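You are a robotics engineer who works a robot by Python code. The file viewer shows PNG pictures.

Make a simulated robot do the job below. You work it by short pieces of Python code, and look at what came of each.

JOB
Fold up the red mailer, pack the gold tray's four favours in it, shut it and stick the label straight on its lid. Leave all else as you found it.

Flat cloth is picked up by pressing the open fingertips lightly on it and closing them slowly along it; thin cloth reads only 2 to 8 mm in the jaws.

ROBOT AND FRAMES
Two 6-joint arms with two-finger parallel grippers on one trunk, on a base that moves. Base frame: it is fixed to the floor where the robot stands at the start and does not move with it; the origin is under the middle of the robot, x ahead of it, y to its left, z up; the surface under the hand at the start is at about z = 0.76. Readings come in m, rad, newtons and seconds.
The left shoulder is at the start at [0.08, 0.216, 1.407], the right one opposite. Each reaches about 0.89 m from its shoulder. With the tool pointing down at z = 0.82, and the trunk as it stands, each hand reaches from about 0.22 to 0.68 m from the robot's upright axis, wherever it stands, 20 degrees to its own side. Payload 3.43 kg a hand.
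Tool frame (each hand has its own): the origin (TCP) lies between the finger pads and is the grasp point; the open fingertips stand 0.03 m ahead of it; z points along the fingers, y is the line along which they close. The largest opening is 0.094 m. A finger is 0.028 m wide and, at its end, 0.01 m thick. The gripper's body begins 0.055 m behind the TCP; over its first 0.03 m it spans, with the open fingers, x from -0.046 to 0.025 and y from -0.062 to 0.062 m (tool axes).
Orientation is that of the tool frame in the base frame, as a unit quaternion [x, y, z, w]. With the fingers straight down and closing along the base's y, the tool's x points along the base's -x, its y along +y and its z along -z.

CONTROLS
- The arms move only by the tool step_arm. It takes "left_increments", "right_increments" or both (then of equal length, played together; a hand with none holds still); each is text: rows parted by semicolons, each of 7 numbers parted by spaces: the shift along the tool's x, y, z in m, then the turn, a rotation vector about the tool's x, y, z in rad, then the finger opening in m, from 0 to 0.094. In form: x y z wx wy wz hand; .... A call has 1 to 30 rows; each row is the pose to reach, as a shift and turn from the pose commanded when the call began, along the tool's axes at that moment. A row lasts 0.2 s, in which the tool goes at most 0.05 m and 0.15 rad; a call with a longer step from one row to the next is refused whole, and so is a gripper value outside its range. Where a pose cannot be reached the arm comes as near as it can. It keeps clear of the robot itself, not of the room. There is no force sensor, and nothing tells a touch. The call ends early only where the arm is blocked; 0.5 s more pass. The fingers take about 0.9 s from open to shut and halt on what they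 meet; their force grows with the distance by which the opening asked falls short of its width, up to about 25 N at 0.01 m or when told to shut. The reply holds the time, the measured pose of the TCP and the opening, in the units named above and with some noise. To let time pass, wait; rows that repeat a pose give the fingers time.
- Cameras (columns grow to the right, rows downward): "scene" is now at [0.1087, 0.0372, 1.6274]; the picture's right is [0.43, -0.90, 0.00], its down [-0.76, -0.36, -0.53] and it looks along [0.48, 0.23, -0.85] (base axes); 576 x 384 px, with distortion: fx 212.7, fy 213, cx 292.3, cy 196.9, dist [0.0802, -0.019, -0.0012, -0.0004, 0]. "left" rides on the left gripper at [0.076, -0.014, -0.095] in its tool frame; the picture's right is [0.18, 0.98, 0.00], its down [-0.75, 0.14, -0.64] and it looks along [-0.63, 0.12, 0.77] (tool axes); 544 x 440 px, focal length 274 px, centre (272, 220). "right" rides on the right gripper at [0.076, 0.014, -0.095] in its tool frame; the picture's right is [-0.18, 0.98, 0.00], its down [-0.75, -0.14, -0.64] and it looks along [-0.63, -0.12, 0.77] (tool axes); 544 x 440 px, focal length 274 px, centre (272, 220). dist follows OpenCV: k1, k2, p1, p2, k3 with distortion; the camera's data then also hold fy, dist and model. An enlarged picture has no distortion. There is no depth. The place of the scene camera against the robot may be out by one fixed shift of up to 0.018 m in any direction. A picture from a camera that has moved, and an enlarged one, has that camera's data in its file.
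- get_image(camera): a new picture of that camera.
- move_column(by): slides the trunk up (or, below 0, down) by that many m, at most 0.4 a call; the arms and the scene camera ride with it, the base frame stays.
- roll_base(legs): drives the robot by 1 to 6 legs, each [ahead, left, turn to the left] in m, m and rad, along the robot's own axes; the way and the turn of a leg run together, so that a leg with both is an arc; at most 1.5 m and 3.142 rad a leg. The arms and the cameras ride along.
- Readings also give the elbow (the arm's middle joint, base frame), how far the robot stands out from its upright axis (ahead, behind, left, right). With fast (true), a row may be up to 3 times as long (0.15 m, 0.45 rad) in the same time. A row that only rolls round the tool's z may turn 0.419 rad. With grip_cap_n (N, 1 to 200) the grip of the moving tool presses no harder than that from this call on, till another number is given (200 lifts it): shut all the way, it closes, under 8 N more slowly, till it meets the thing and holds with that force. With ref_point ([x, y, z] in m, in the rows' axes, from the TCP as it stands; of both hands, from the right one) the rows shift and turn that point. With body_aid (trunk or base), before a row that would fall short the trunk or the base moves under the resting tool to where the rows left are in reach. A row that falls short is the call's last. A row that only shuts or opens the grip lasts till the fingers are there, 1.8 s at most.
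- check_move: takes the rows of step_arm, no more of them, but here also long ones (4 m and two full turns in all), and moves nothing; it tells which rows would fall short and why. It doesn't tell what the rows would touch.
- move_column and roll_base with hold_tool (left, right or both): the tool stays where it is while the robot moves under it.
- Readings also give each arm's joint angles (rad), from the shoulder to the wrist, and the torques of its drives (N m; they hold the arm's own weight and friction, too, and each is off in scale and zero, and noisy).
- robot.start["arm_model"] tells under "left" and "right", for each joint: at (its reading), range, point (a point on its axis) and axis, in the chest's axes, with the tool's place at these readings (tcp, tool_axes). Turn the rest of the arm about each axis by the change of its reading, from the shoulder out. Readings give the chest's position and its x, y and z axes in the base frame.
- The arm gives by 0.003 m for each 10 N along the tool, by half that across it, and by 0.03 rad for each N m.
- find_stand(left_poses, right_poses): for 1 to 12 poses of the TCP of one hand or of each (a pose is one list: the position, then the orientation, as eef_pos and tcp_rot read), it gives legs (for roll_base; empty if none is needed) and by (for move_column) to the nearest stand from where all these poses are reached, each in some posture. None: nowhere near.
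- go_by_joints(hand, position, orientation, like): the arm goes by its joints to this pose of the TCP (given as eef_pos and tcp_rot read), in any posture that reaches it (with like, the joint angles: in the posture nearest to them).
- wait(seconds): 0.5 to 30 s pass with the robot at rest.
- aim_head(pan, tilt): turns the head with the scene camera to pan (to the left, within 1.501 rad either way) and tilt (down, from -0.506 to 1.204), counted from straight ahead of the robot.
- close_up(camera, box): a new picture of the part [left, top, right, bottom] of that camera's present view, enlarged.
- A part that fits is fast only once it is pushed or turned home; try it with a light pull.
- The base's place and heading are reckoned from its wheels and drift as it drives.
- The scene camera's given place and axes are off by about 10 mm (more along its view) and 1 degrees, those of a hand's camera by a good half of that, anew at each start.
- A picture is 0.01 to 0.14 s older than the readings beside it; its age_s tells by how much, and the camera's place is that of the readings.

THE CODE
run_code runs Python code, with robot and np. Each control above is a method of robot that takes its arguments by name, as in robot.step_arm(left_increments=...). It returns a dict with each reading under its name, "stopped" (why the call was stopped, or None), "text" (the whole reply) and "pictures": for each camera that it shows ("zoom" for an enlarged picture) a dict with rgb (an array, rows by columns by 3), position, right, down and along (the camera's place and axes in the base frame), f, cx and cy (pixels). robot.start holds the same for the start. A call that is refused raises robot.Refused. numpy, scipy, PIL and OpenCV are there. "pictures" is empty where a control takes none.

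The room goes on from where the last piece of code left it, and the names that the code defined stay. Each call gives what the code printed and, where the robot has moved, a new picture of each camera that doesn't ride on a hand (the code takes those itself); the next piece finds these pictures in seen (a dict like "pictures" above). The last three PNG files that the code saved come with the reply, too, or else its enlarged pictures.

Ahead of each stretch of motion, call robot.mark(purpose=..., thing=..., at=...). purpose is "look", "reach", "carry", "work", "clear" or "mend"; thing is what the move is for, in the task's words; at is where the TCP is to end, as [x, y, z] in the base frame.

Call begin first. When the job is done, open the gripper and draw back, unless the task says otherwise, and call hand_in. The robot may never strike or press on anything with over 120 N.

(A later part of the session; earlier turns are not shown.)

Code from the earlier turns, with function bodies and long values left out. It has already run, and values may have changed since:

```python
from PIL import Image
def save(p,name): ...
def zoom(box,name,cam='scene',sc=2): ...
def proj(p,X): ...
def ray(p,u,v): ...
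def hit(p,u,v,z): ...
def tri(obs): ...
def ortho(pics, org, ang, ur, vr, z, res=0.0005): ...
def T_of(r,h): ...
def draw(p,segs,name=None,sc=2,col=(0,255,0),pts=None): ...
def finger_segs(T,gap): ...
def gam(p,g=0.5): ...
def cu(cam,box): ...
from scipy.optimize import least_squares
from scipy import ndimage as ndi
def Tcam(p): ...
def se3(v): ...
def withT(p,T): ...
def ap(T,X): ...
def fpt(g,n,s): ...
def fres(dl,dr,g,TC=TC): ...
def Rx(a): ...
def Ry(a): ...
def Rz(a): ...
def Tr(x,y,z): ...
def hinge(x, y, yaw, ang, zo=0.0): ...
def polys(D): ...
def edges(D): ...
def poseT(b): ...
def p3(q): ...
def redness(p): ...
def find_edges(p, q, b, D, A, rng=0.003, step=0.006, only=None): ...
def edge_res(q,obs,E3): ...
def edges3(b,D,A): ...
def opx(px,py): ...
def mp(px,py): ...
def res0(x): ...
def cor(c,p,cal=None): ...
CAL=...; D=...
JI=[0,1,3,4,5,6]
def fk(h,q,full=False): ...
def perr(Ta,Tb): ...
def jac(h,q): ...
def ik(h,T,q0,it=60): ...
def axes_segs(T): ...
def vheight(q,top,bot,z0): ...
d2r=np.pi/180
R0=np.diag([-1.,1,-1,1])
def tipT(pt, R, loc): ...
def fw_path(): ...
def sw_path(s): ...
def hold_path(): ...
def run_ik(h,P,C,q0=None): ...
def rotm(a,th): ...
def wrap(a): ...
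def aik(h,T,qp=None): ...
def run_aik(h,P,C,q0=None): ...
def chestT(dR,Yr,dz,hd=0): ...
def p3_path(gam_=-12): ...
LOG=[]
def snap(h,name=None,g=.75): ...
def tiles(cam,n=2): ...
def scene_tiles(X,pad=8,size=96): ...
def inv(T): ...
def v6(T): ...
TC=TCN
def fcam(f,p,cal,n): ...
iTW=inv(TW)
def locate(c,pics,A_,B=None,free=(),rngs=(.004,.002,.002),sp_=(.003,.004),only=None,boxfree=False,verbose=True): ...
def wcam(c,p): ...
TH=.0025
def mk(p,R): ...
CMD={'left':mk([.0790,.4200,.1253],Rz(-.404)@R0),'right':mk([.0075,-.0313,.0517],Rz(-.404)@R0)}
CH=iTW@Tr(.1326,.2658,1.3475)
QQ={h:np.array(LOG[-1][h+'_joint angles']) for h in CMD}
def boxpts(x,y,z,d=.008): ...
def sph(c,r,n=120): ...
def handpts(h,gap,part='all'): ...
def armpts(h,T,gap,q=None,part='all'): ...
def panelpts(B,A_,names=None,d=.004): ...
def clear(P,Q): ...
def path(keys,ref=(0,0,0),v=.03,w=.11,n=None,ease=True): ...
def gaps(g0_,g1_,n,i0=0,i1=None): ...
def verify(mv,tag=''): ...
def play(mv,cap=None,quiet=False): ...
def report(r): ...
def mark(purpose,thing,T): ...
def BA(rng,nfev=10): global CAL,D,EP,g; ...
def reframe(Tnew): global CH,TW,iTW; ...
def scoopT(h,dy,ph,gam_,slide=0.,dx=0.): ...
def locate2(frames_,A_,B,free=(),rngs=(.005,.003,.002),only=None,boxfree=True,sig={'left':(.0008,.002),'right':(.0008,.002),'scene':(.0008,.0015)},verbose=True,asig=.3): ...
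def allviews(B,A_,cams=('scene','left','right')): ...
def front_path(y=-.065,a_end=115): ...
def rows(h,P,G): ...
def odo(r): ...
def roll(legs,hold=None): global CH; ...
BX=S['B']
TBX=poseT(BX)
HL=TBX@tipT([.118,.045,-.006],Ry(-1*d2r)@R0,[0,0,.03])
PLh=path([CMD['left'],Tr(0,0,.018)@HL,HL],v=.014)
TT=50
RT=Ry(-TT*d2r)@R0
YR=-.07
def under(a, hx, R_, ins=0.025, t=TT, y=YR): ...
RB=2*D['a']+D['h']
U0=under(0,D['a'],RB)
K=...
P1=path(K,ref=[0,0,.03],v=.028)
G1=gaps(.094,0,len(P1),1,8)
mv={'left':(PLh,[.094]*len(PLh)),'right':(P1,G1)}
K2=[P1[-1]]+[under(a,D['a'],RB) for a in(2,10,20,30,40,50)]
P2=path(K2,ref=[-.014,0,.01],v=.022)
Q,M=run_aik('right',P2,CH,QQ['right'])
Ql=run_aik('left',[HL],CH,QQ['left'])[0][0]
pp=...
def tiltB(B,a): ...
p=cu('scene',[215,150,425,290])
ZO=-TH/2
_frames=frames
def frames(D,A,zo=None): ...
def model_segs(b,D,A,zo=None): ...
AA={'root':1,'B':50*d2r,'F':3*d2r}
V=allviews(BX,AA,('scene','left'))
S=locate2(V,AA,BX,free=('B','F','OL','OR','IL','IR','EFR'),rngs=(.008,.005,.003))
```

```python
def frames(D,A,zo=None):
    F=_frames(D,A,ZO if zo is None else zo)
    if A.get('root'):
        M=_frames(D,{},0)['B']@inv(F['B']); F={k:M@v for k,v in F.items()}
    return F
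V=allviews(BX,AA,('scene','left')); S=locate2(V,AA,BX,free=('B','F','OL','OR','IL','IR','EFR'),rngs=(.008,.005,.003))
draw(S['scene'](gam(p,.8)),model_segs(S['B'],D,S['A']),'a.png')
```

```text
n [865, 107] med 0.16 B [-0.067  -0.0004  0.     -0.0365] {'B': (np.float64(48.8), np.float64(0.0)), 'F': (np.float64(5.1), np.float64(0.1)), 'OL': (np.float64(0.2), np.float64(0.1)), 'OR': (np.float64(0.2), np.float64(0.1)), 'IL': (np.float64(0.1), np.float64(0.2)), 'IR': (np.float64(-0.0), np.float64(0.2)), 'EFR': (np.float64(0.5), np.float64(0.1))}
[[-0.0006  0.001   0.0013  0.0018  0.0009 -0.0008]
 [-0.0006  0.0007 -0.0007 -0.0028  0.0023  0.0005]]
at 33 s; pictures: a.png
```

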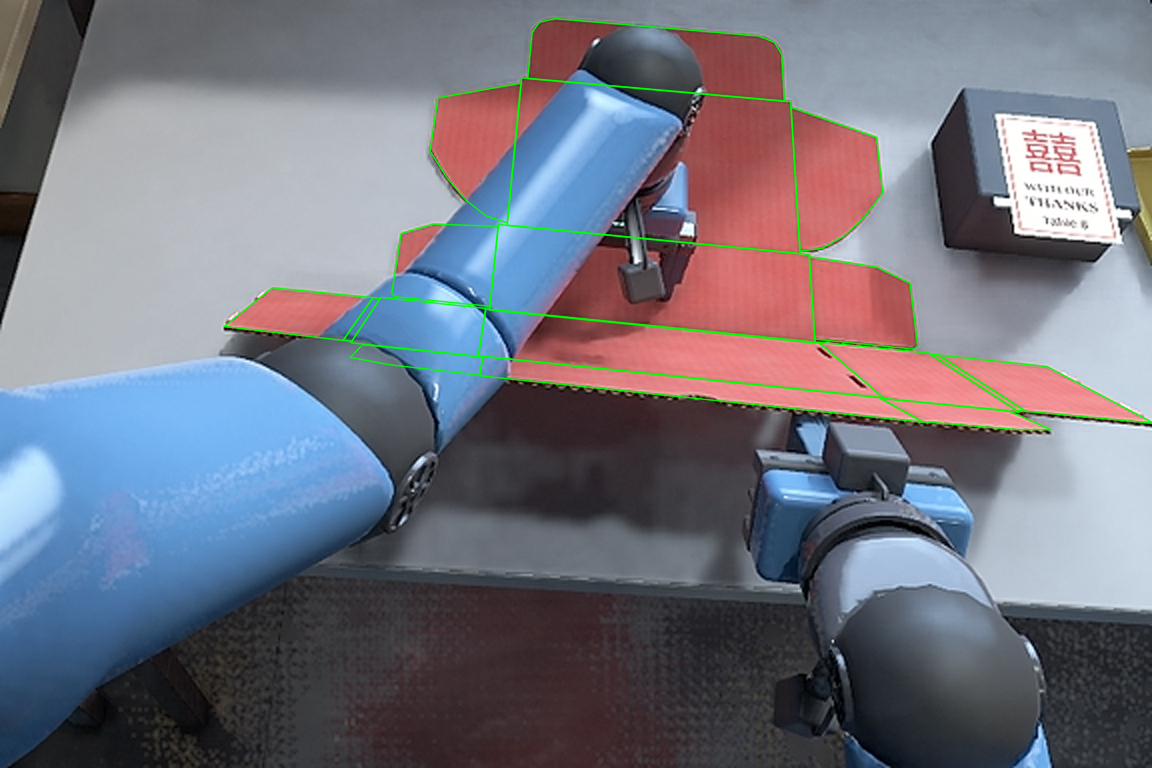

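```python
BX=S['B']; TBX=poseT(BX)
CMD['right']=mk(CMD['right'][:3,3]+[.0005,-.0005,.003],se3(np.r_[0,0,0,-.003,.005,.005])@CMD['right'])
CMD['left']=mk(CMD['left'][:3,3]+[.001,-.0015,0],se3(np.r_[0,0,0,0,.002,.003])@CMD['left'])
K=[CMD['right']]+[Tr(-.004,0,-.004)@under(a,D['a'],RB) for a in(40,28,14)]+[Tr(0,0,-.006)@under(0,D['a'],RB)]
PRd=path(K,ref=[-.014,0,.01],v=.03)
HL=TBX@tipT([.02,.06,-.007],Ry(-1*d2r)@R0,[0,0,.03])
K=[CMD['left'],TBX@tipT([.11,.047,.035],Ry(-5*d2r)@R0,[0,0,.03]),TBX@tipT([.06,.055,.072],Ry(-8*d2r)@R0,[0,0,.03]),TBX@tipT([.025,.06,.06],Ry(-7*d2r)@R0,[0,0,.03]),TBX@tipT([.02,.06,.015],Ry(-2*d2r)@R0,[0,0,.03]),HL]
PLd=[CMD['left']]*3+path(K,ref=[0,0,.03],v=.016)
mv={'left':(PLd,[.094]*len(PLd)),'right':(PRd,[0]*len(PRd))}; verify(mv)
mark('work','red mailer',HL); r=play(mv)
AA={'B':28*d2r}
p=cu('scene',[215,140,425,280]); draw(wcam('scene',gam(p,.8)),model_segs(BX,D,AA),'a.png')
draw(wcam('left',gam(snap('left'),.8)),model_segs(BX,D,AA),'b.png')
```

```text
left rows 20 step [0.0169 0.0295] margin 0.23 j4 row12 dq 0.09 zmin -0.0072
 right rows 10 step [0.0253 0.0034] margin 0.35 j2 row0 dq 0.08 zmin -0.0460
 arm-arm 0.116 row 0
t 37.2 trunk [-0.679, 0.161]
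  left cmd [-0.0453  0.0588  0.023 ] err mm [-2.1 -0.8  7.2] rot [-0.     0.003 -0.004] gap 0.0935 tq [1.02, 6.96, 0.29, 3.27, -0.28, 0.47, -0.03]
  right cmd [-0.2447 -0.064  -0.016 ] err mm [ 0.5  0.6 -0.6] rot [-0.002 -0.005  0.   ] gap 0.0001 tq [-0.18, 0.63, 0.11, 10.42, -0.38, 0.51, 0.0]
at 37 s; pictures: scene, a.png, b.png
```

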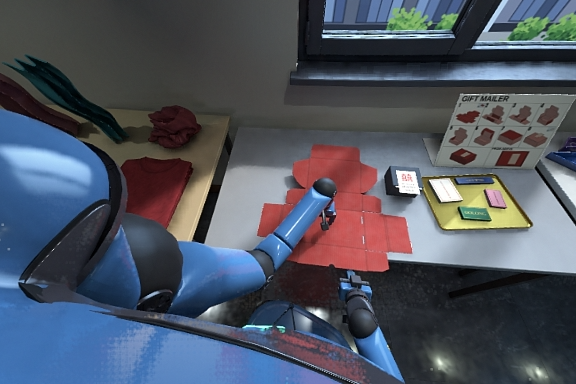

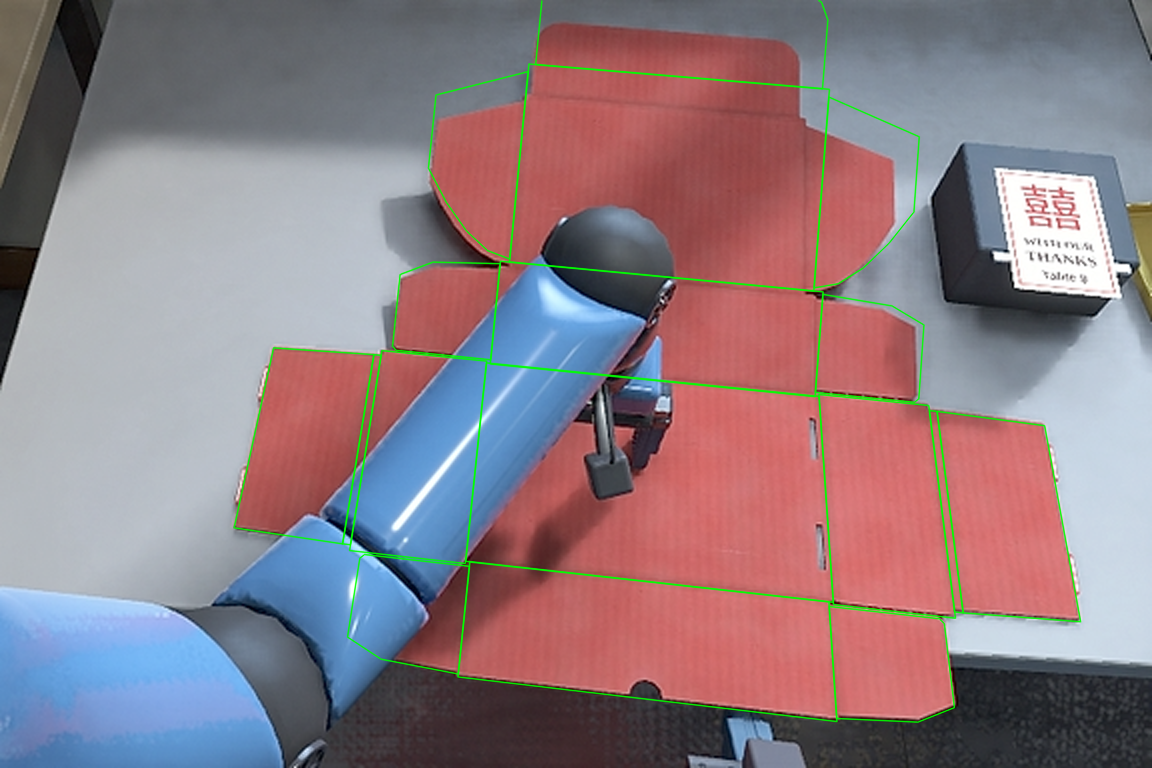

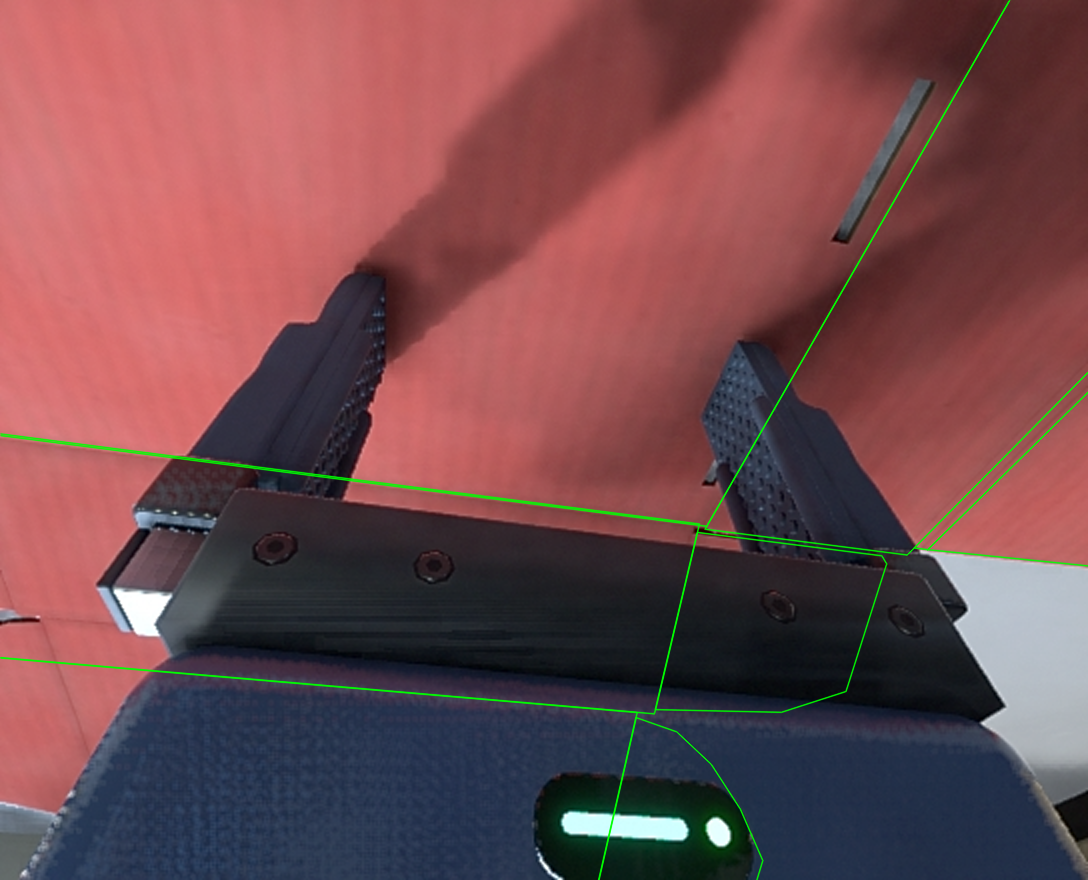

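```python
AA={'B':17*d2r,'LID':-8*d2r,'TK':-1*d2r}
V=allviews(BX,AA); S=locate2(V,AA,BX,free=('B','LID','TK','F','DL','DR','EBR','EBL'),rngs=(.012,.008,.005,.003))
draw(S['scene'](gam(p,.8)),model_segs(S['B'],D,S['A']),'a.png')
F=frames(D,S['A'])
for n in('B','LID','TK','DL'): print(n,np.round(ap(F[n],p3(polys(D)[n]))[:,2]*1000,1))
```

```text
n [695, 50, 3] med 0.12 B [-0.0649 -0.001   0.     -0.0353] {'B': (np.float64(13.2), np.float64(0.2)), 'LID': (np.float64(-1.1), np.float64(0.3)), 'TK': (np.float64(0.1), np.float64(0.4)), 'F': (np.float64(1.0), np.float64(0.2)), 'DL': (np.float64(0.6), np.float64(0.5)), 'DR': (np.float64(0.1), np.float64(0.3)), 'EBR': (np.float64(0.0), np.float64(0.2)), 'EBL': (np.float64(0.1), np.float64(0.3))}
[[ 0.0001 -0.0002  0.0005  0.0005  0.001   0.0003]
 [ 0.0001  0.0003 -0.0009 -0.0024  0.0013 -0.0007]
 [ 0.      0.0002 -0.     -0.0003  0.     -0.0002]]
B [-0.  18.4 18.4 -0. ]
LID [18.4 51.6 51.6 18.4]
TK [51.6 63.2 66.2 67.5 67.5 66.2 63.2 51.6]
DL [18.9 20.1 23.2 27.8 33.4 45.8 50.3]
at 37 s; pictures: a.png
```

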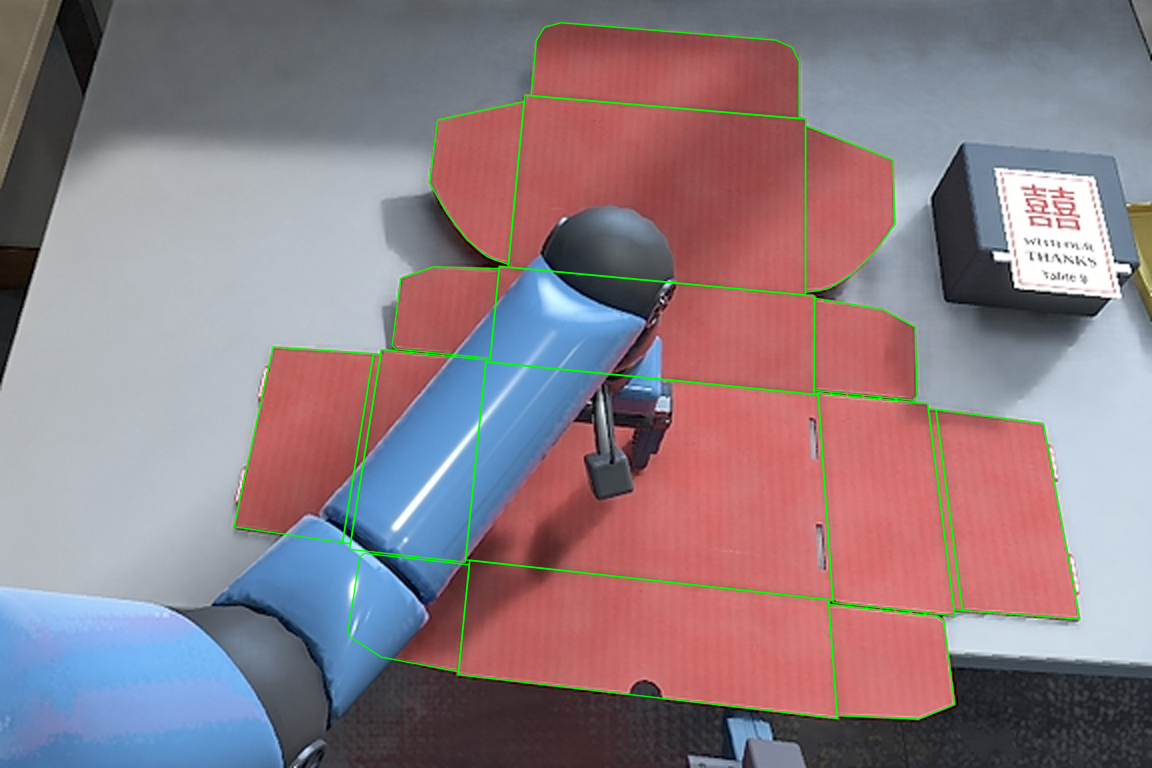

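```python
BX=S['B']; TBX=poseT(BX); AA=dict(S['A'])
FW=lambda a:under(a,-D['a'],D['h'],ins=.022)
K=[CMD['right']]+[FW(a) for a in(3,20,40,60,80,100,118)]
P=path(K,ref=[-.014,0,.02],v=.016)
mv={'right':(P,[0]*len(P))}; verify(mv)
mark('work','red mailer',P[-1]); r=play(mv)
A1=dict(AA); A1['F']=118*d2r
V=allviews(BX,A1,('scene','left')); S=locate2(V,A1,BX,free=('F',),rngs=(.006,.004,.003),only=['OL','OR','IL','IR','base','EBL','EBR','DL','DR','TK'])
p=cu('scene',[250,180,400,280]); draw(S['scene'](gam(p,.8)),model_segs(S['B'],D,A1),'a.png')
P=path([CMD['right'],FW(98),FW(76)],ref=[-.014,0,.02],v=.016)
mark('clear','red mailer',P[-1]); r=play({'right':(P,[0]*len(P))})
A1['F']=88*d2r
p=cu('scene',[250,180,400,280]); draw(S['scene'](gam(p,.8)),model_segs(S['B'],D,A1),'b.png')
draw(wcam('left',gam(snap('left'),.8)),model_segs(S['B'],D,A1),'c.png')
```

```text
right rows 12 step [0.0138 0.0011] margin 0.61 j2 row6 dq 0.05 zmin -0.0368
 arm-arm 0.061 row 11
t 39.9 trunk [-0.679, 0.161]
  left cmd [-0.0453  0.0588  0.023 ] err mm [ 1.9 -1.1  6.1] rot [-0.003 -0.     0.002] gap 0.0932 tq [0.25, 5.27, 0.25, 2.52, 0.1, -0.69, -0.18]
  right cmd [-0.1541 -0.0679  0.06  ] err mm [-0.5 -0.6  2.8] rot [-0.001 -0.008  0.004] gap 0.0001 tq [1.28, 4.93, 0.46, 9.32, -0.55, 0.57, 0.0]
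n [671, 49] med 0.34 B [-0.0465 -0.0031  0.      0.0752] {'F': (np.float64(118.0), np.float64(17.2))}
[[ 0.001   0.0037  0.0011  0.0078 -0.      0.0016]
 [ 0.0008  0.0022  0.0012 -0.0015 -0.0007  0.0012]]
t 41.3 trunk [-0.679, 0.161]
  left cmd [-0.0453  0.0588  0.023 ] err mm [ 1.9 -1.1  6. ] rot [-0.003  0.002  0.002] gap 0.0932 tq [-0.44, 5.42, -0.16, 2.5, 0.08, -0.52, -0.13]
  right cmd [-0.1962 -0.0664  0.0643] err mm [ 2.  -0.4  0.4] rot [-0.    -0.002  0.002] gap 0.0001 tq [0.51, 3.04, 0.68, 11.53, -0.23, 0.7, -0.06]
at 41 s; pictures: scene, a.png, b.png, c.png
```

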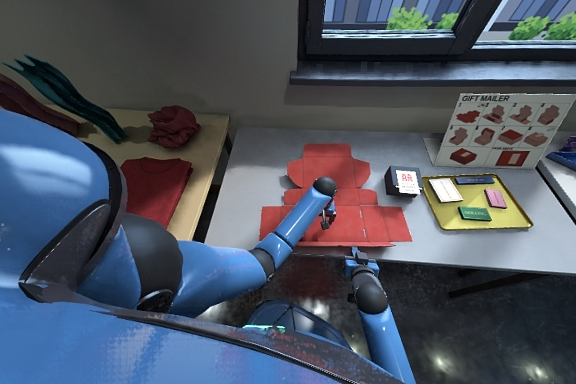

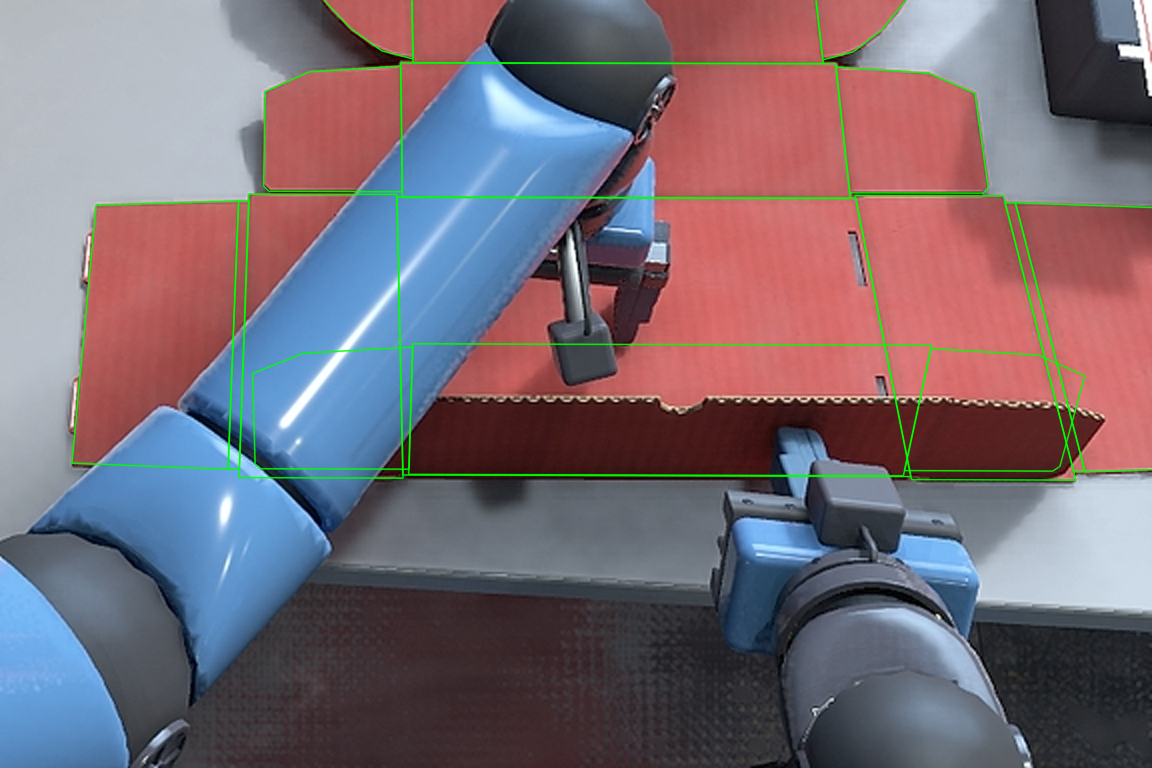

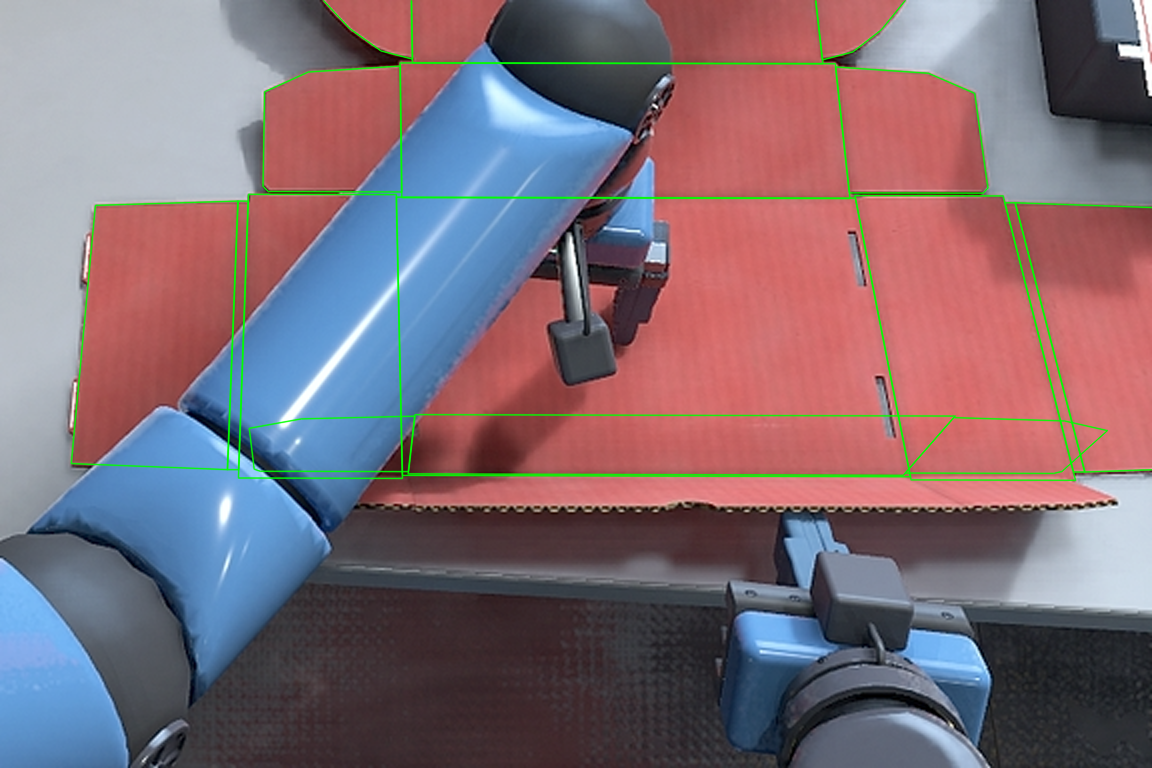

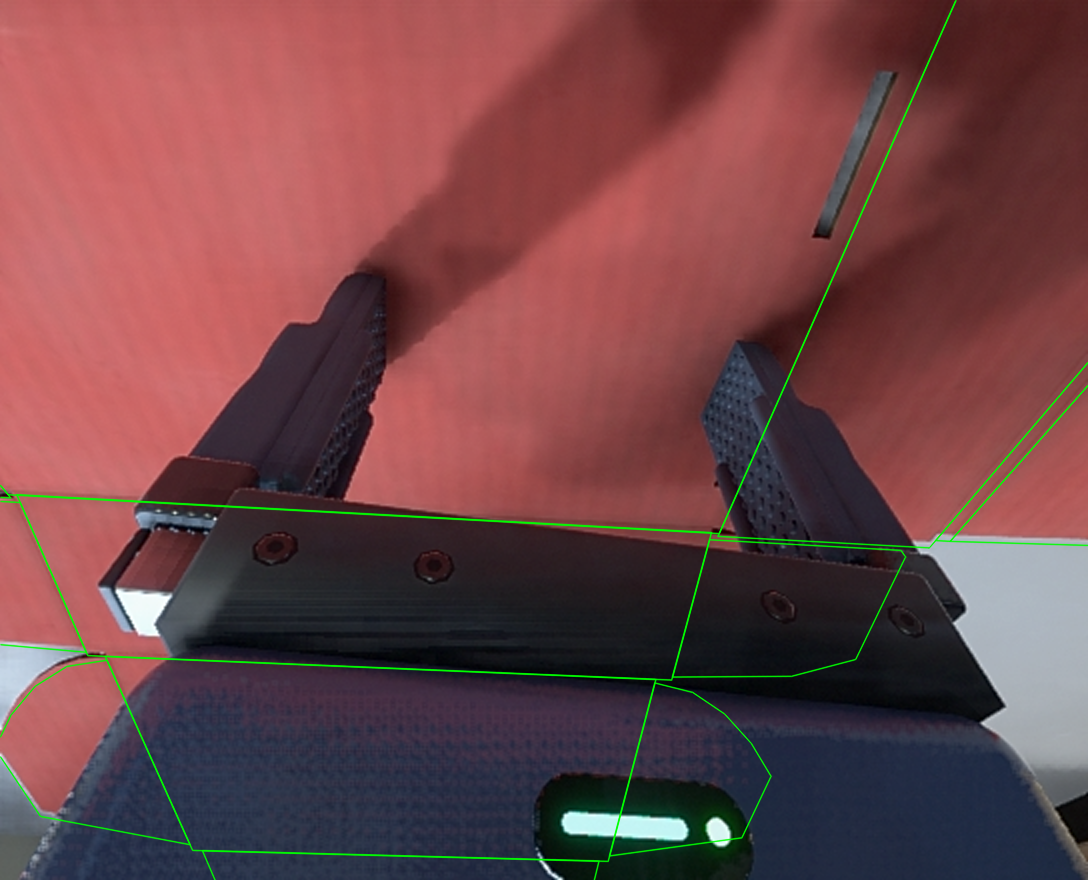

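```python
def ang_from(q,uv,B,A_,name,pt,lo=-30,hi=200):
    # angle of the crease 'name' for which the line through panel point pt (along the crease) passes pixel uv
    best=[]
    for a in np.arange(lo,hi,.25):
        A2=dict(A_); A2[name]=a*d2r; T=poseT(B)@frames(D,A2)[name]; u=proj(q,ap(T,[[pt[0],pt[1]-.02,pt[2]],[pt[0],pt[1]+.02,pt[2]]])); t=u[1]-u[0]; t/=np.linalg.norm(t); d=np.array(uv)-u[0]; best.append((a,d[0]*t[1]-d[1]*t[0]))
    b=np.array(best); i=np.where(b[:-1,1]*b[1:,1]<=0)[0]; return b[i,0]
A1['F']=52*d2r
V=allviews(S['B'],A1); S=locate2(V,A1,S['B'],free=('F','B','LID','EFR'),rngs=(.008,.005,.003))
q=S['scene'](p); BX=S['B']; TBX=poseT(BX); AA=dict(S['A'])
print('max',ang_from(q,(600/2,400/2),BX,AA,'F',(D['h'],0,-TH/2)),'now',ang_from(q,(600/2,508/2),BX,AA,'F',(D['h'],0,-TH/2)))
pp=panelpts(BX,AA,['F'])['F']; print('finger-wall',clear(armpts('right',iTW@T_of(LOG[-1],'right'),0),pp))
for r_ in LOG[-3:]: print(r_['right_joint torques'],r_['left_joint torques'])
def force(h,r_,r0):
    E,J=jac(h,np.array(r_[h+'_joint angles'])); dt=(np.array(r_[h+'_joint torques'])-np.array(r0[h+'_joint torques']))[JI]
    tip=ap(E,[0,0,.03]); Jt=J[:3]+np.cross(J[3:].T,tip-E[:3,3]).T; w=np.array([1,.5,.5,3,3,3]); return CH[:3,:3]@np.linalg.lstsq(Jt.T*w[:,None],dt*w,rcond=None)[0]
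print(force('right',LOG[-2],LOG[-1]),force('left',LOG[-2],LOG[-3]))
draw(S['right'](gam(snap('right'),.7)),model_segs(BX,D,AA),'a.png')
```

```text
n [774, 50, 162] med 0.18 B [-0.0502 -0.0036  0.      0.077 ] {'F': (np.float64(58.9), np.float64(0.1)), 'B': (np.float64(12.6), np.float64(0.1)), 'LID': (np.float64(-1.4), np.float64(0.2)), 'EFR': (np.float64(-0.5), np.float64(0.1))}
[[ 0.0007 -0.0001  0.0003 -0.0001  0.0003 -0.    ]
 [ 0.0008 -0.0005 -0.0011  0.0004  0.0005  0.0009]
 [ 0.0004  0.0009  0.0009  0.0011 -0.0012  0.001 ]]
max [95.] now [59.5]
finger-wall 0.0008568012335450807
[-0.18, 0.63, 0.11, 10.42, -0.38, 0.51, 0.0] [1.02, 6.96, 0.29, 3.27, -0.28, 0.47, -0.03]
[1.28, 4.93, 0.46, 9.32, -0.55, 0.57, 0.0] [0.25, 5.27, 0.25, 2.52, 0.1, -0.69, -0.18]
[0.51, 3.04, 0.68, 11.53, -0.23, 0.7, -0.06] [-0.44, 5.42, -0.16, 2.5, 0.08, -0.52, -0.13]
[ 9.4094 -1.7704 -7.7695] [-5.0466  1.3216  2.2474]
at 41 s; pictures: a.png
```

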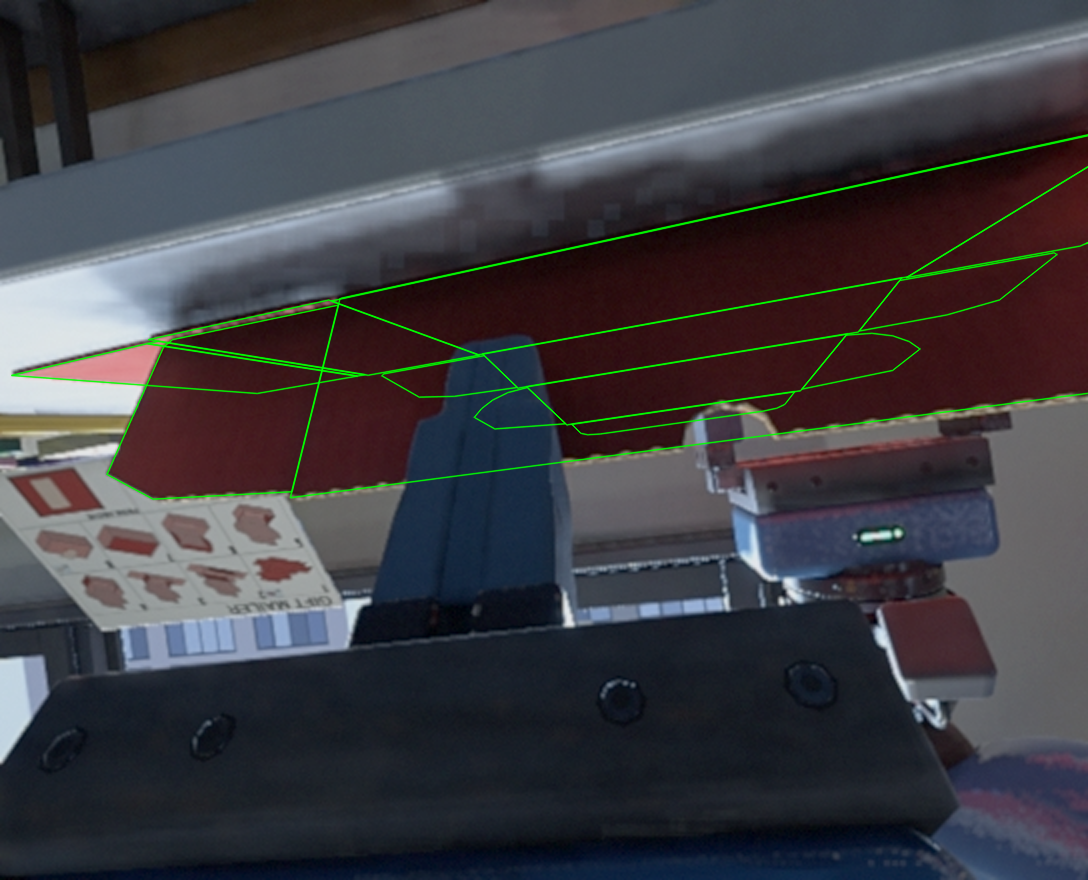

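```python
CMD['right']=mk(CMD['right'][:3,3]+[.001,0,0],se3(np.r_[0,0,0,0,-.003,.002])@CMD['right'])
FW=lambda a,y=-.012,t=62:under(a,-D['a'],D['h'],ins=.018,t=t,y=y)
Hd=Tr(0,0,-.0065)@CMD['left']
P=path([CMD['right'],FW(50,-.045,55),FW(49)],ref=[-.014,0,.03],v=.016)
mv={'right':(P,[0]*len(P)),'left':(path([CMD['left'],Hd],n=4),[.094]*4)}; verify(mv)
Ql=QQ['left']; Lp=armpts('left',iTW@T_of(LOG[-1],'left'),.094,Ql)
for a in(60,90,110,125,132):
    T=FW(a); q_,m_=aik('right',inv(CH)@T,QQ['right']); Rp=armpts('right',T,0,q_); A2=dict(AA); A2['F']=a*d2r
    onT=Rp[Rp[:,0]>-.19]; print(a,'arm-arm %.3f'%clear(Rp,Lp),'wall-left %.3f'%clear(Lp,np.vstack(list(panelpts(BX,A2,['F','EFL']).values()))),'zmin over table %.3f'%onT[:,2].min(),m_.min().round(2))
mark('reach','red mailer',P[-1]); r=play(mv)
V=allviews(BX,AA); S=locate2(V,AA,BX,free=('F',),rngs=(.008,.005,.003))
draw(S['right'](gam(snap('right'),.7)),model_segs(S['B'],D,S['A']),'a.png')
```

```text
right rows 5 step [0.012  0.0785] margin 0.64 j2 row0 dq 0.21 zmin -0.0003
 left rows 4 step [0.0018 0.    ] margin 0.37 j4 row0 dq 0.02 zmin -0.0137
 arm-arm 0.083 row 4
60 arm-arm 0.082 wall-left 0.058 zmin over table 0.028 0.74
90 arm-arm 0.059 wall-left 0.033 zmin over table 0.037 0.77
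110 arm-arm 0.042 wall-left 0.036 zmin over table 0.034 0.82
125 arm-arm 0.035 wall-left 0.023 zmin over table 0.026 0.88
132 arm-arm 0.031 wall-left 0.018 zmin over table 0.022 0.91
t 43.3 trunk [-0.679, 0.161]
  left cmd [-0.0453  0.0588  0.0165] err mm [ 2.1 -1.1 12.3] rot [-0.     0.005  0.   ] gap 0.0932 tq [-0.93, 1.34, 0.05, -1.53, 0.58, 0.6, -0.16]
  right cmd [-0.2056 -0.0276  0.0472] err mm [-1.  -0.6  0.1] rot [ 0.006  0.004 -0.005] gap 0.0001 tq [0.06, 2.16, 0.51, 11.14, -0.28, 0.67, -0.03]
n [696, 49, 58] med 0.17 B [-0.0504 -0.0036  0.      0.0764] {'F': (np.float64(51.0), np.float64(0.4))}
[[ 0.0005 -0.0002  0.0002 -0.0002  0.0005  0.0005]
 [ 0.0007 -0.0003 -0.0006  0.0001 -0.0001 -0.001 ]
 [ 0.0002  0.0019  0.0009 -0.0028  0.0001 -0.0015]]
at 43 s; pictures: scene, a.png
```

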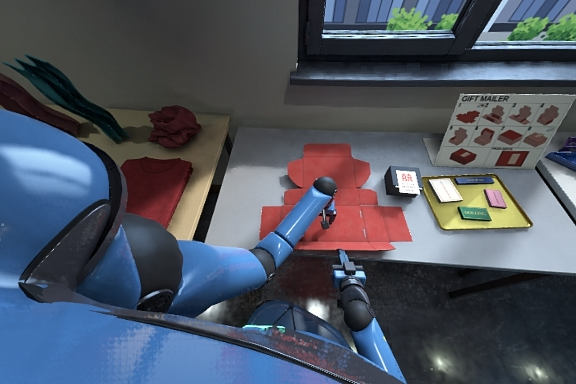

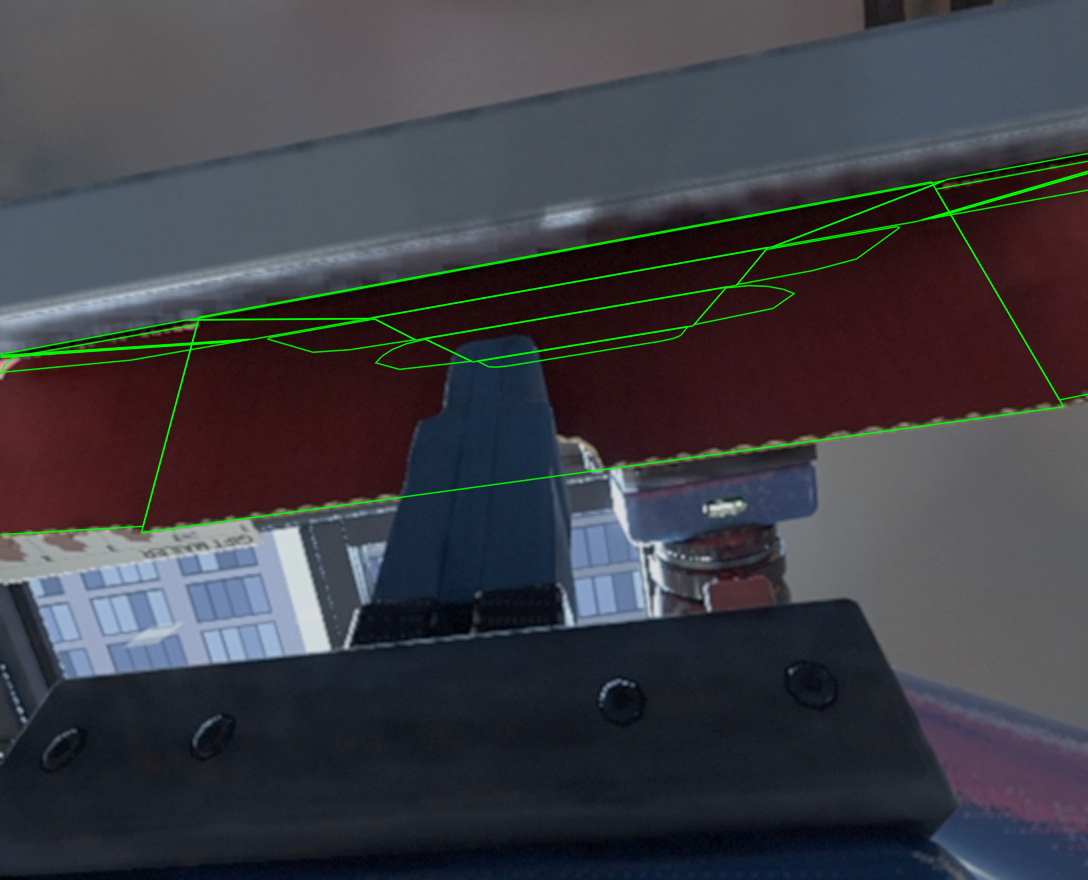

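```python
BX=S['B']; TBX=poseT(BX); AA=dict(S['A'])
for T in(S['right_tool'],iTW@T_of(LOG[-1],'right'),CMD['right']):
    print(ap(inv(TBX@frames(D,AA)['F'])@T,[[-.014,.01,.03],[-.014,-.01,.03]])+[0,0,TH])
p=cu('scene',[300,225,396,289]); draw(S['scene'](gam(p,.7)),model_segs(BX,D,AA),'a.png')
p=cu('right',[190,130,310,227]); Image.fromarray(gam(p,.5)['rgb']).resize((1088,880)).save('b.png')
```

```text
[[ 0.0657 -0.0003 -0.0003]
 [ 0.0657  0.0197 -0.0004]]
[[ 0.0635  0.0028 -0.0029]
 [ 0.0635  0.0228 -0.003 ]]
[[ 0.0628  0.0021 -0.0021]
 [ 0.0628  0.0221 -0.0021]]
at 43 s; pictures: a.png, b.png
```

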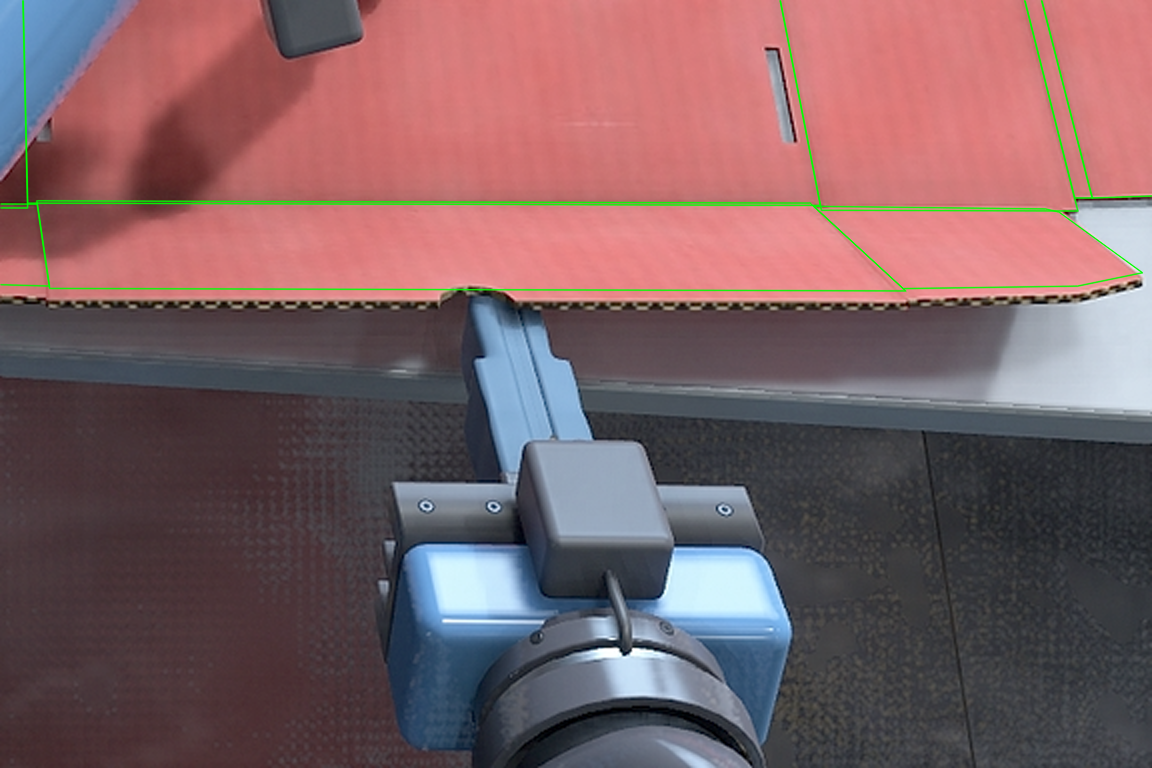

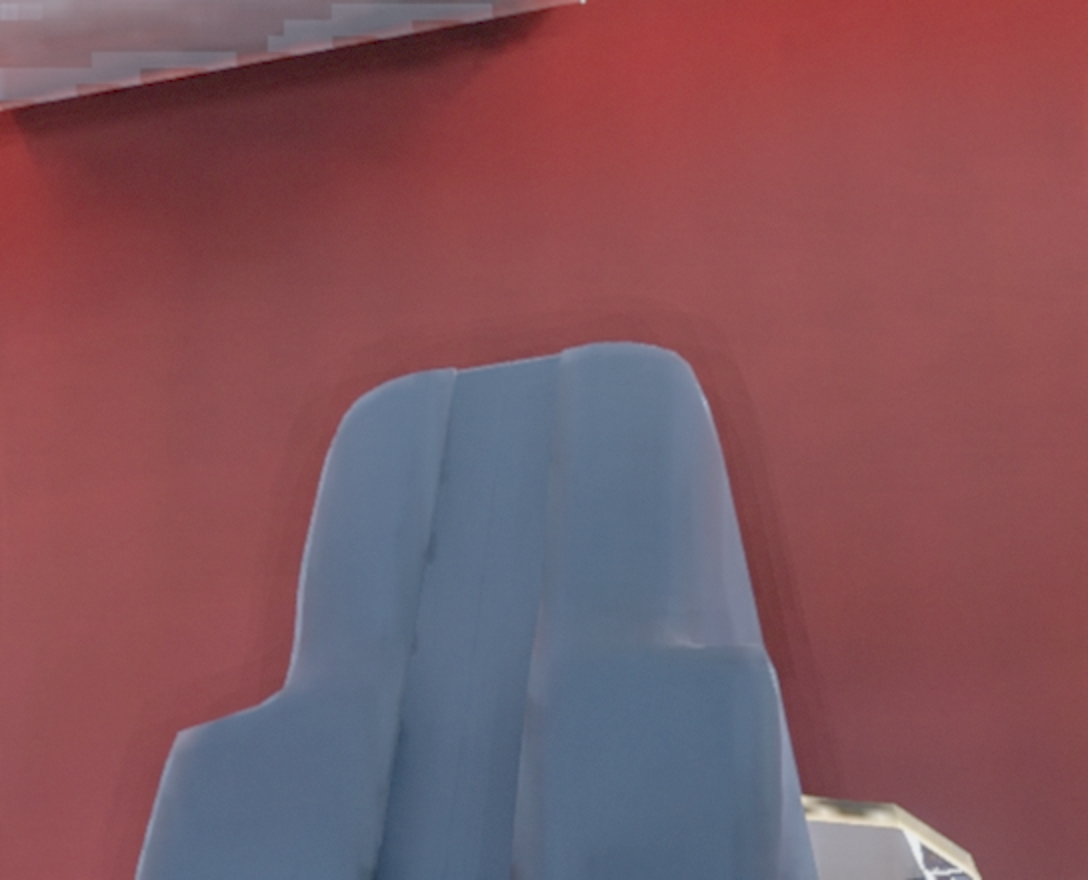

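```python
def side_off(q,b,A_):
    F=frames(D,A_); T=poseT(b); return {n:(0. if ap(inv(T@F[n]),q['position'])[2]>-TH/2 else -TH) for n in F}
def edges3(b,D,A,off=None):
    F=frames(D,A); T=poseT(b); return np.array([ap(T@F[n],p3([p0,p1])+[0,0,off[n] if off else 0]) for n,p0,p1,c in edges(D)])
def find_edges(p,q,b,D,A,rng=0.003,step=0.006,only=None):
    F=frames(D,A); T=poseT(b); R=redness(p); H,W=R.shape; out=[]; off=side_off(q,b,A)
    for k,(n,p0,p1,c) in enumerate(edges(D)):
        if only and n not in only: continue
        L=np.linalg.norm(p1-p0); t=(p1-p0)/L; nr=np.array([t[1],-t[0]])
        if nr@(c-p0)>0: nr=-nr
        N=max(1,int(L/step))
        for i in range(N):
            m=p0+t*L*(i+.5)/N
            s=np.linspace(-rng,rng,41); X=ap(T@F[n],p3(m+s[:,None]*nr)+[0,0,off[n]])
            if np.any((X-q['position'])@q['along']<0.02): continue
            uv=proj(q,X)
            if uv.min()<3 or uv[:,0].max()>W-3 or uv[:,1].max()>H-3: continue
            v=ndi.map_coordinates(R,[uv[:,1]-.5,uv[:,0]-.5],order=1); ref=v[:5].mean()
            if ref<16 or v[:5].std()>0.15*ref: continue
            j=np.where(v<0.55*ref)[0]
            if len(j)==0 or j[0]<6 or j[0]>38: continue
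            j=j[0]; f=(v[j-1]-0.55*ref)/(v[j-1]-v[j]); out.append((k,)+tuple(uv[j-1]+f*(uv[j]-uv[j-1])))
    return np.array(out).reshape(-1,3)
def locate2(frames_,A_,B,free=(),rngs=(.005,.003,.002),only=None,boxfree=True,sig={'left':(.0008,.002),'right':(.0008,.002),'scene':(.0008,.0015)},verbose=True,asig=.3):
    B0=np.array(B,float); B=B0.copy(); A0=dict(A_); A_=dict(A_); nf=len(frames_); N=np.zeros((nf,6))
    def cam(c,p,n): return withT(p,iTW@Tcam(p)@se3(n)@se3(CAL[c]))
    for rng in rngs:
        obs=[[find_edges(p,cam(c,p,n),B,D,A_,rng=rng,step=.004,only=only) for p in ps] for (c,ps),n in zip(frames_,N)]
        offs=[side_off(cam(c,ps[0],n),B,A_) for (c,ps),n in zip(frames_,N)]
        def un(x):
            a=dict(A_); a.update(zip(free,x[6*nf+3:])); return x[:6*nf].reshape(nf,6),a,B0+np.array([x[6*nf],x[6*nf+1],0,x[6*nf+2]])
        def res(x):
            N_,a,b=un(x); o=[]
            for (c,ps),n,obb,of in zip(frames_,N_,obs,offs):
                E3=edges3(b,D,a,of); Tc=iTW@Tcam(ps[0])@se3(n)@se3(CAL[c]); o+=[edge_res(withT(p,Tc),ob,E3)/.7 for p,ob in zip(ps,obb)]
            o=np.concatenate(o); o=np.sign(o)*np.sqrt(np.log1p(o**2))
            return np.r_[o,np.ravel([n/np.repeat(sig[c],3) for (c,ps),n in zip(frames_,N_)]),x[6*nf:6*nf+3]/(np.array([.01,.01,.05]) if boxfree else 1e-6),(x[6*nf+3:]-np.array([A0.get(k,0) for k in free]))/asig]
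        s=least_squares(res,np.r_[N.ravel(),(B-B0)[[0,1,3]],[A_.get(k,0) for k in free]],x_scale='jac',max_nfev=15); N,A_,B=un(s.x)
    n=[sum(len(o) for o in ob) for ob in obs]; sd=np.sqrt(np.diag(np.linalg.inv(s.jac.T@s.jac)))
    if verbose: print('n',n,'med',round(float(np.median(np.abs(s.fun[:sum(n)]))),2),'B',B,' '.join('%s %.1f(%.1f)'%(k,A_[k]/d2r,sd[6*nf+3+i]/d2r) for i,k in enumerate(free)),'noise',np.abs(N[:,:3]).max().round(4))
    out=dict(A=A_,B=B)
    for (c,ps),n_ in zip(frames_,N):
        out[c]=(lambda p,c=c,n_=n_:cam(c,p,n_))
        if c!='scene': out[c+'_tool']=iTW@Tcam(ps[0])@se3(n_)@inv(TC[c])
    return out
TIP=np.array([[x,y,.03] for x in(-.014,.014) for y in(-.008,.008)])
def pushT(name,A_,pt,R,B=None,tip=TIP,back=0.):
    """closed fingertips, orientation R (box frame), touching the outer face of panel 'name' at panel point pt"""
    B=BX if B is None else B; Fp=poseT(B)@frames(D,A_)[name]; Rw=poseT(B)[:3,:3]@R[:3,:3]; nrm=Fp[:3,2]
    d=tip@Rw.T@nrm; w=np.exp((d-d.max())/.0015); loc=(tip*w[:,None]).sum(0)/w.sum(); ex=d.max()-(Rw@loc)@nrm
    return tipT(ap(Fp,[pt[0],pt[1],-TH-ex-back]),Rw,loc)
FW=lambda a,t=62,y=-.018:pushT('F',{'F':a*d2r},(.064,-y),Ry(-t*d2r)@R0)
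for a in(125,138,142):
    T=FW(a); q_,m_=aik('right',inv(CH)@T,QQ['right']); Rp=armpts('right',T,0,q_); A2=dict(AA); A2['F']=a*d2r
    onT=Rp[Rp[:,0]>-.19]; print(a,'arm-arm %.3f'%clear(Rp,Lp),'wall-left %.3f'%clear(Lp,np.vstack(list(panelpts(BX,A2,['F','EFL']).values()))),'zmin over table %.3f'%onT[:,2].min(),m_.min().round(2))
P=path([CMD['right']]+[FW(a) for a in(65,85,105,122,138)],ref=[0,0,.03],v=.016); P+=[P[-1]]*6
mark('work','red mailer',P[-1]); r=play({'right':(P,[0]*len(P))})
A1=dict(AA); A1['F']=138*d2r
p=cu('scene',[250,180,400,280]); V=allviews(BX,A1); S=locate2(V,A1,BX,free=('F',),rngs=(.006,.004,.003))
draw(S['scene'](gam(p,.8)),model_segs(S['B'],D,S['A']),'a.png')
```

```text
125 arm-arm 0.018 wall-left 0.023 zmin over table 0.050 0.82
138 arm-arm 0.013 wall-left 0.012 zmin over table 0.042 0.88
142 arm-arm 0.012 wall-left 0.008 zmin over table 0.039 0.9
t 46.3 trunk [-0.679, 0.161]
  left cmd [-0.0453  0.0588  0.0165] err mm [ 2.  -1.2 12.4] rot [-0.001  0.001  0.002] gap 0.0932 tq [-1.04, 1.37, 0.18, -1.22, 0.7, 0.38, -0.17]
  right cmd [-0.1035 -0.0257  0.0689] err mm [-1.6 -1.6  2.5] rot [ 0.005  0.007 -0.005] gap 0.0001 tq [-0.2, 8.04, 0.26, 12.23, -0.17, 1.06, 0.01]
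n [739, 90, 130] med 0.19 B [-0.0502 -0.0046  0.      0.0767] F 135.2(0.2) noise 0.0009
at 46 s; pictures: scene, a.png
```

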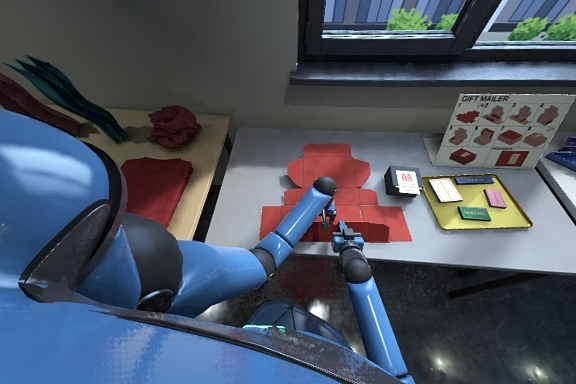

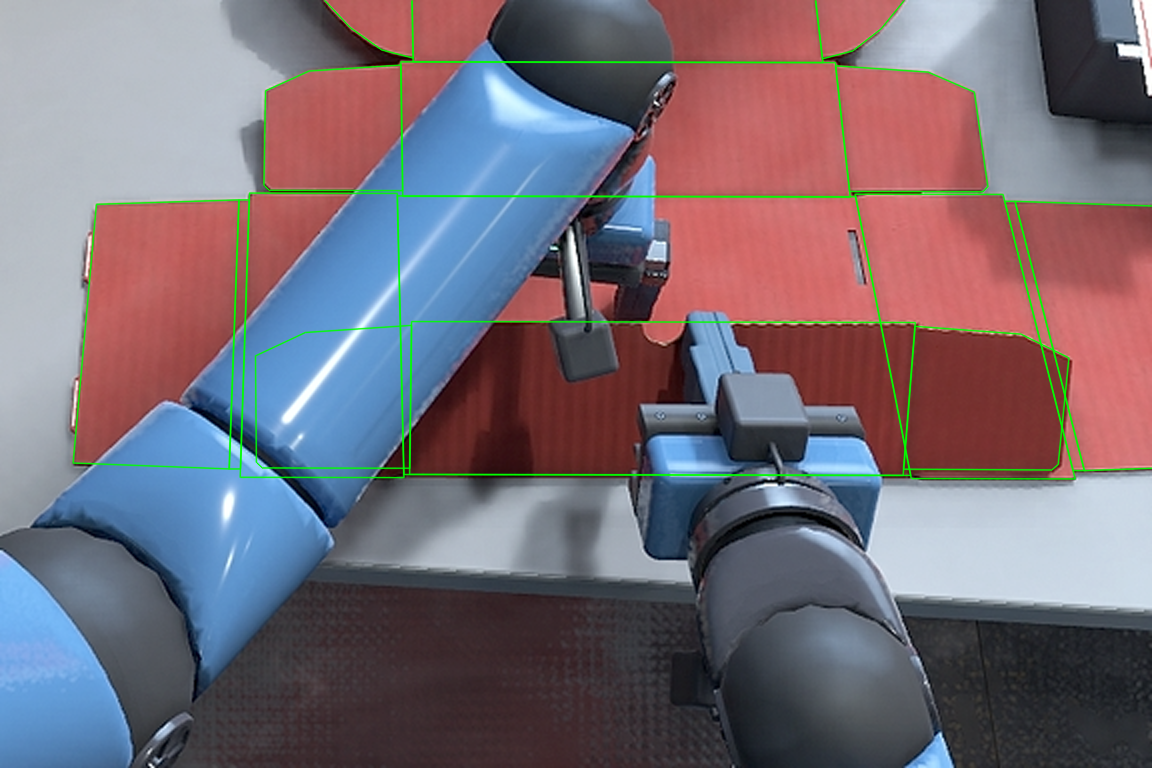

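```python
BX=S['B']; TBX=poseT(BX)
P=path([CMD['right']]+[FW(a) for a in(115,90,70,58)],ref=[0,0,.03],v=.018)
mark('clear','red mailer',P[-1]); r=play({'right':(P,[0]*len(P))})
p=cu('scene',[250,180,400,280]); pr=snap('right')
draw(wcam('scene',gam(p,.8)),[s for a in(60,70,80,90) for s in model_segs(BX,D,{'F':a*d2r})[1:2]],'a.png')
draw(wcam('right',gam(pr,.7)),[s for a in(60,70,80,90) for s in model_segs(BX,D,{'F':a*d2r})[1:2]],'b.png')
```

```text
t 48.3 trunk [-0.679, 0.161]
  left cmd [-0.0453  0.0588  0.0165] err mm [ 2.1 -1.2 12.3] rot [-0.     0.003  0.002] gap 0.0933 tq [-1.19, 1.5, 0.16, -1.35, 0.51, 0.55, -0.14]
  right cmd [-0.1978 -0.034   0.0541] err mm [0.6 0.7 0.5] rot [ 0.006  0.003 -0.004] gap 0.0001 tq [0.06, 1.31, 0.35, 11.9, -0.27, 0.67, -0.03]
at 48 s; pictures: scene, a.png, b.png
```

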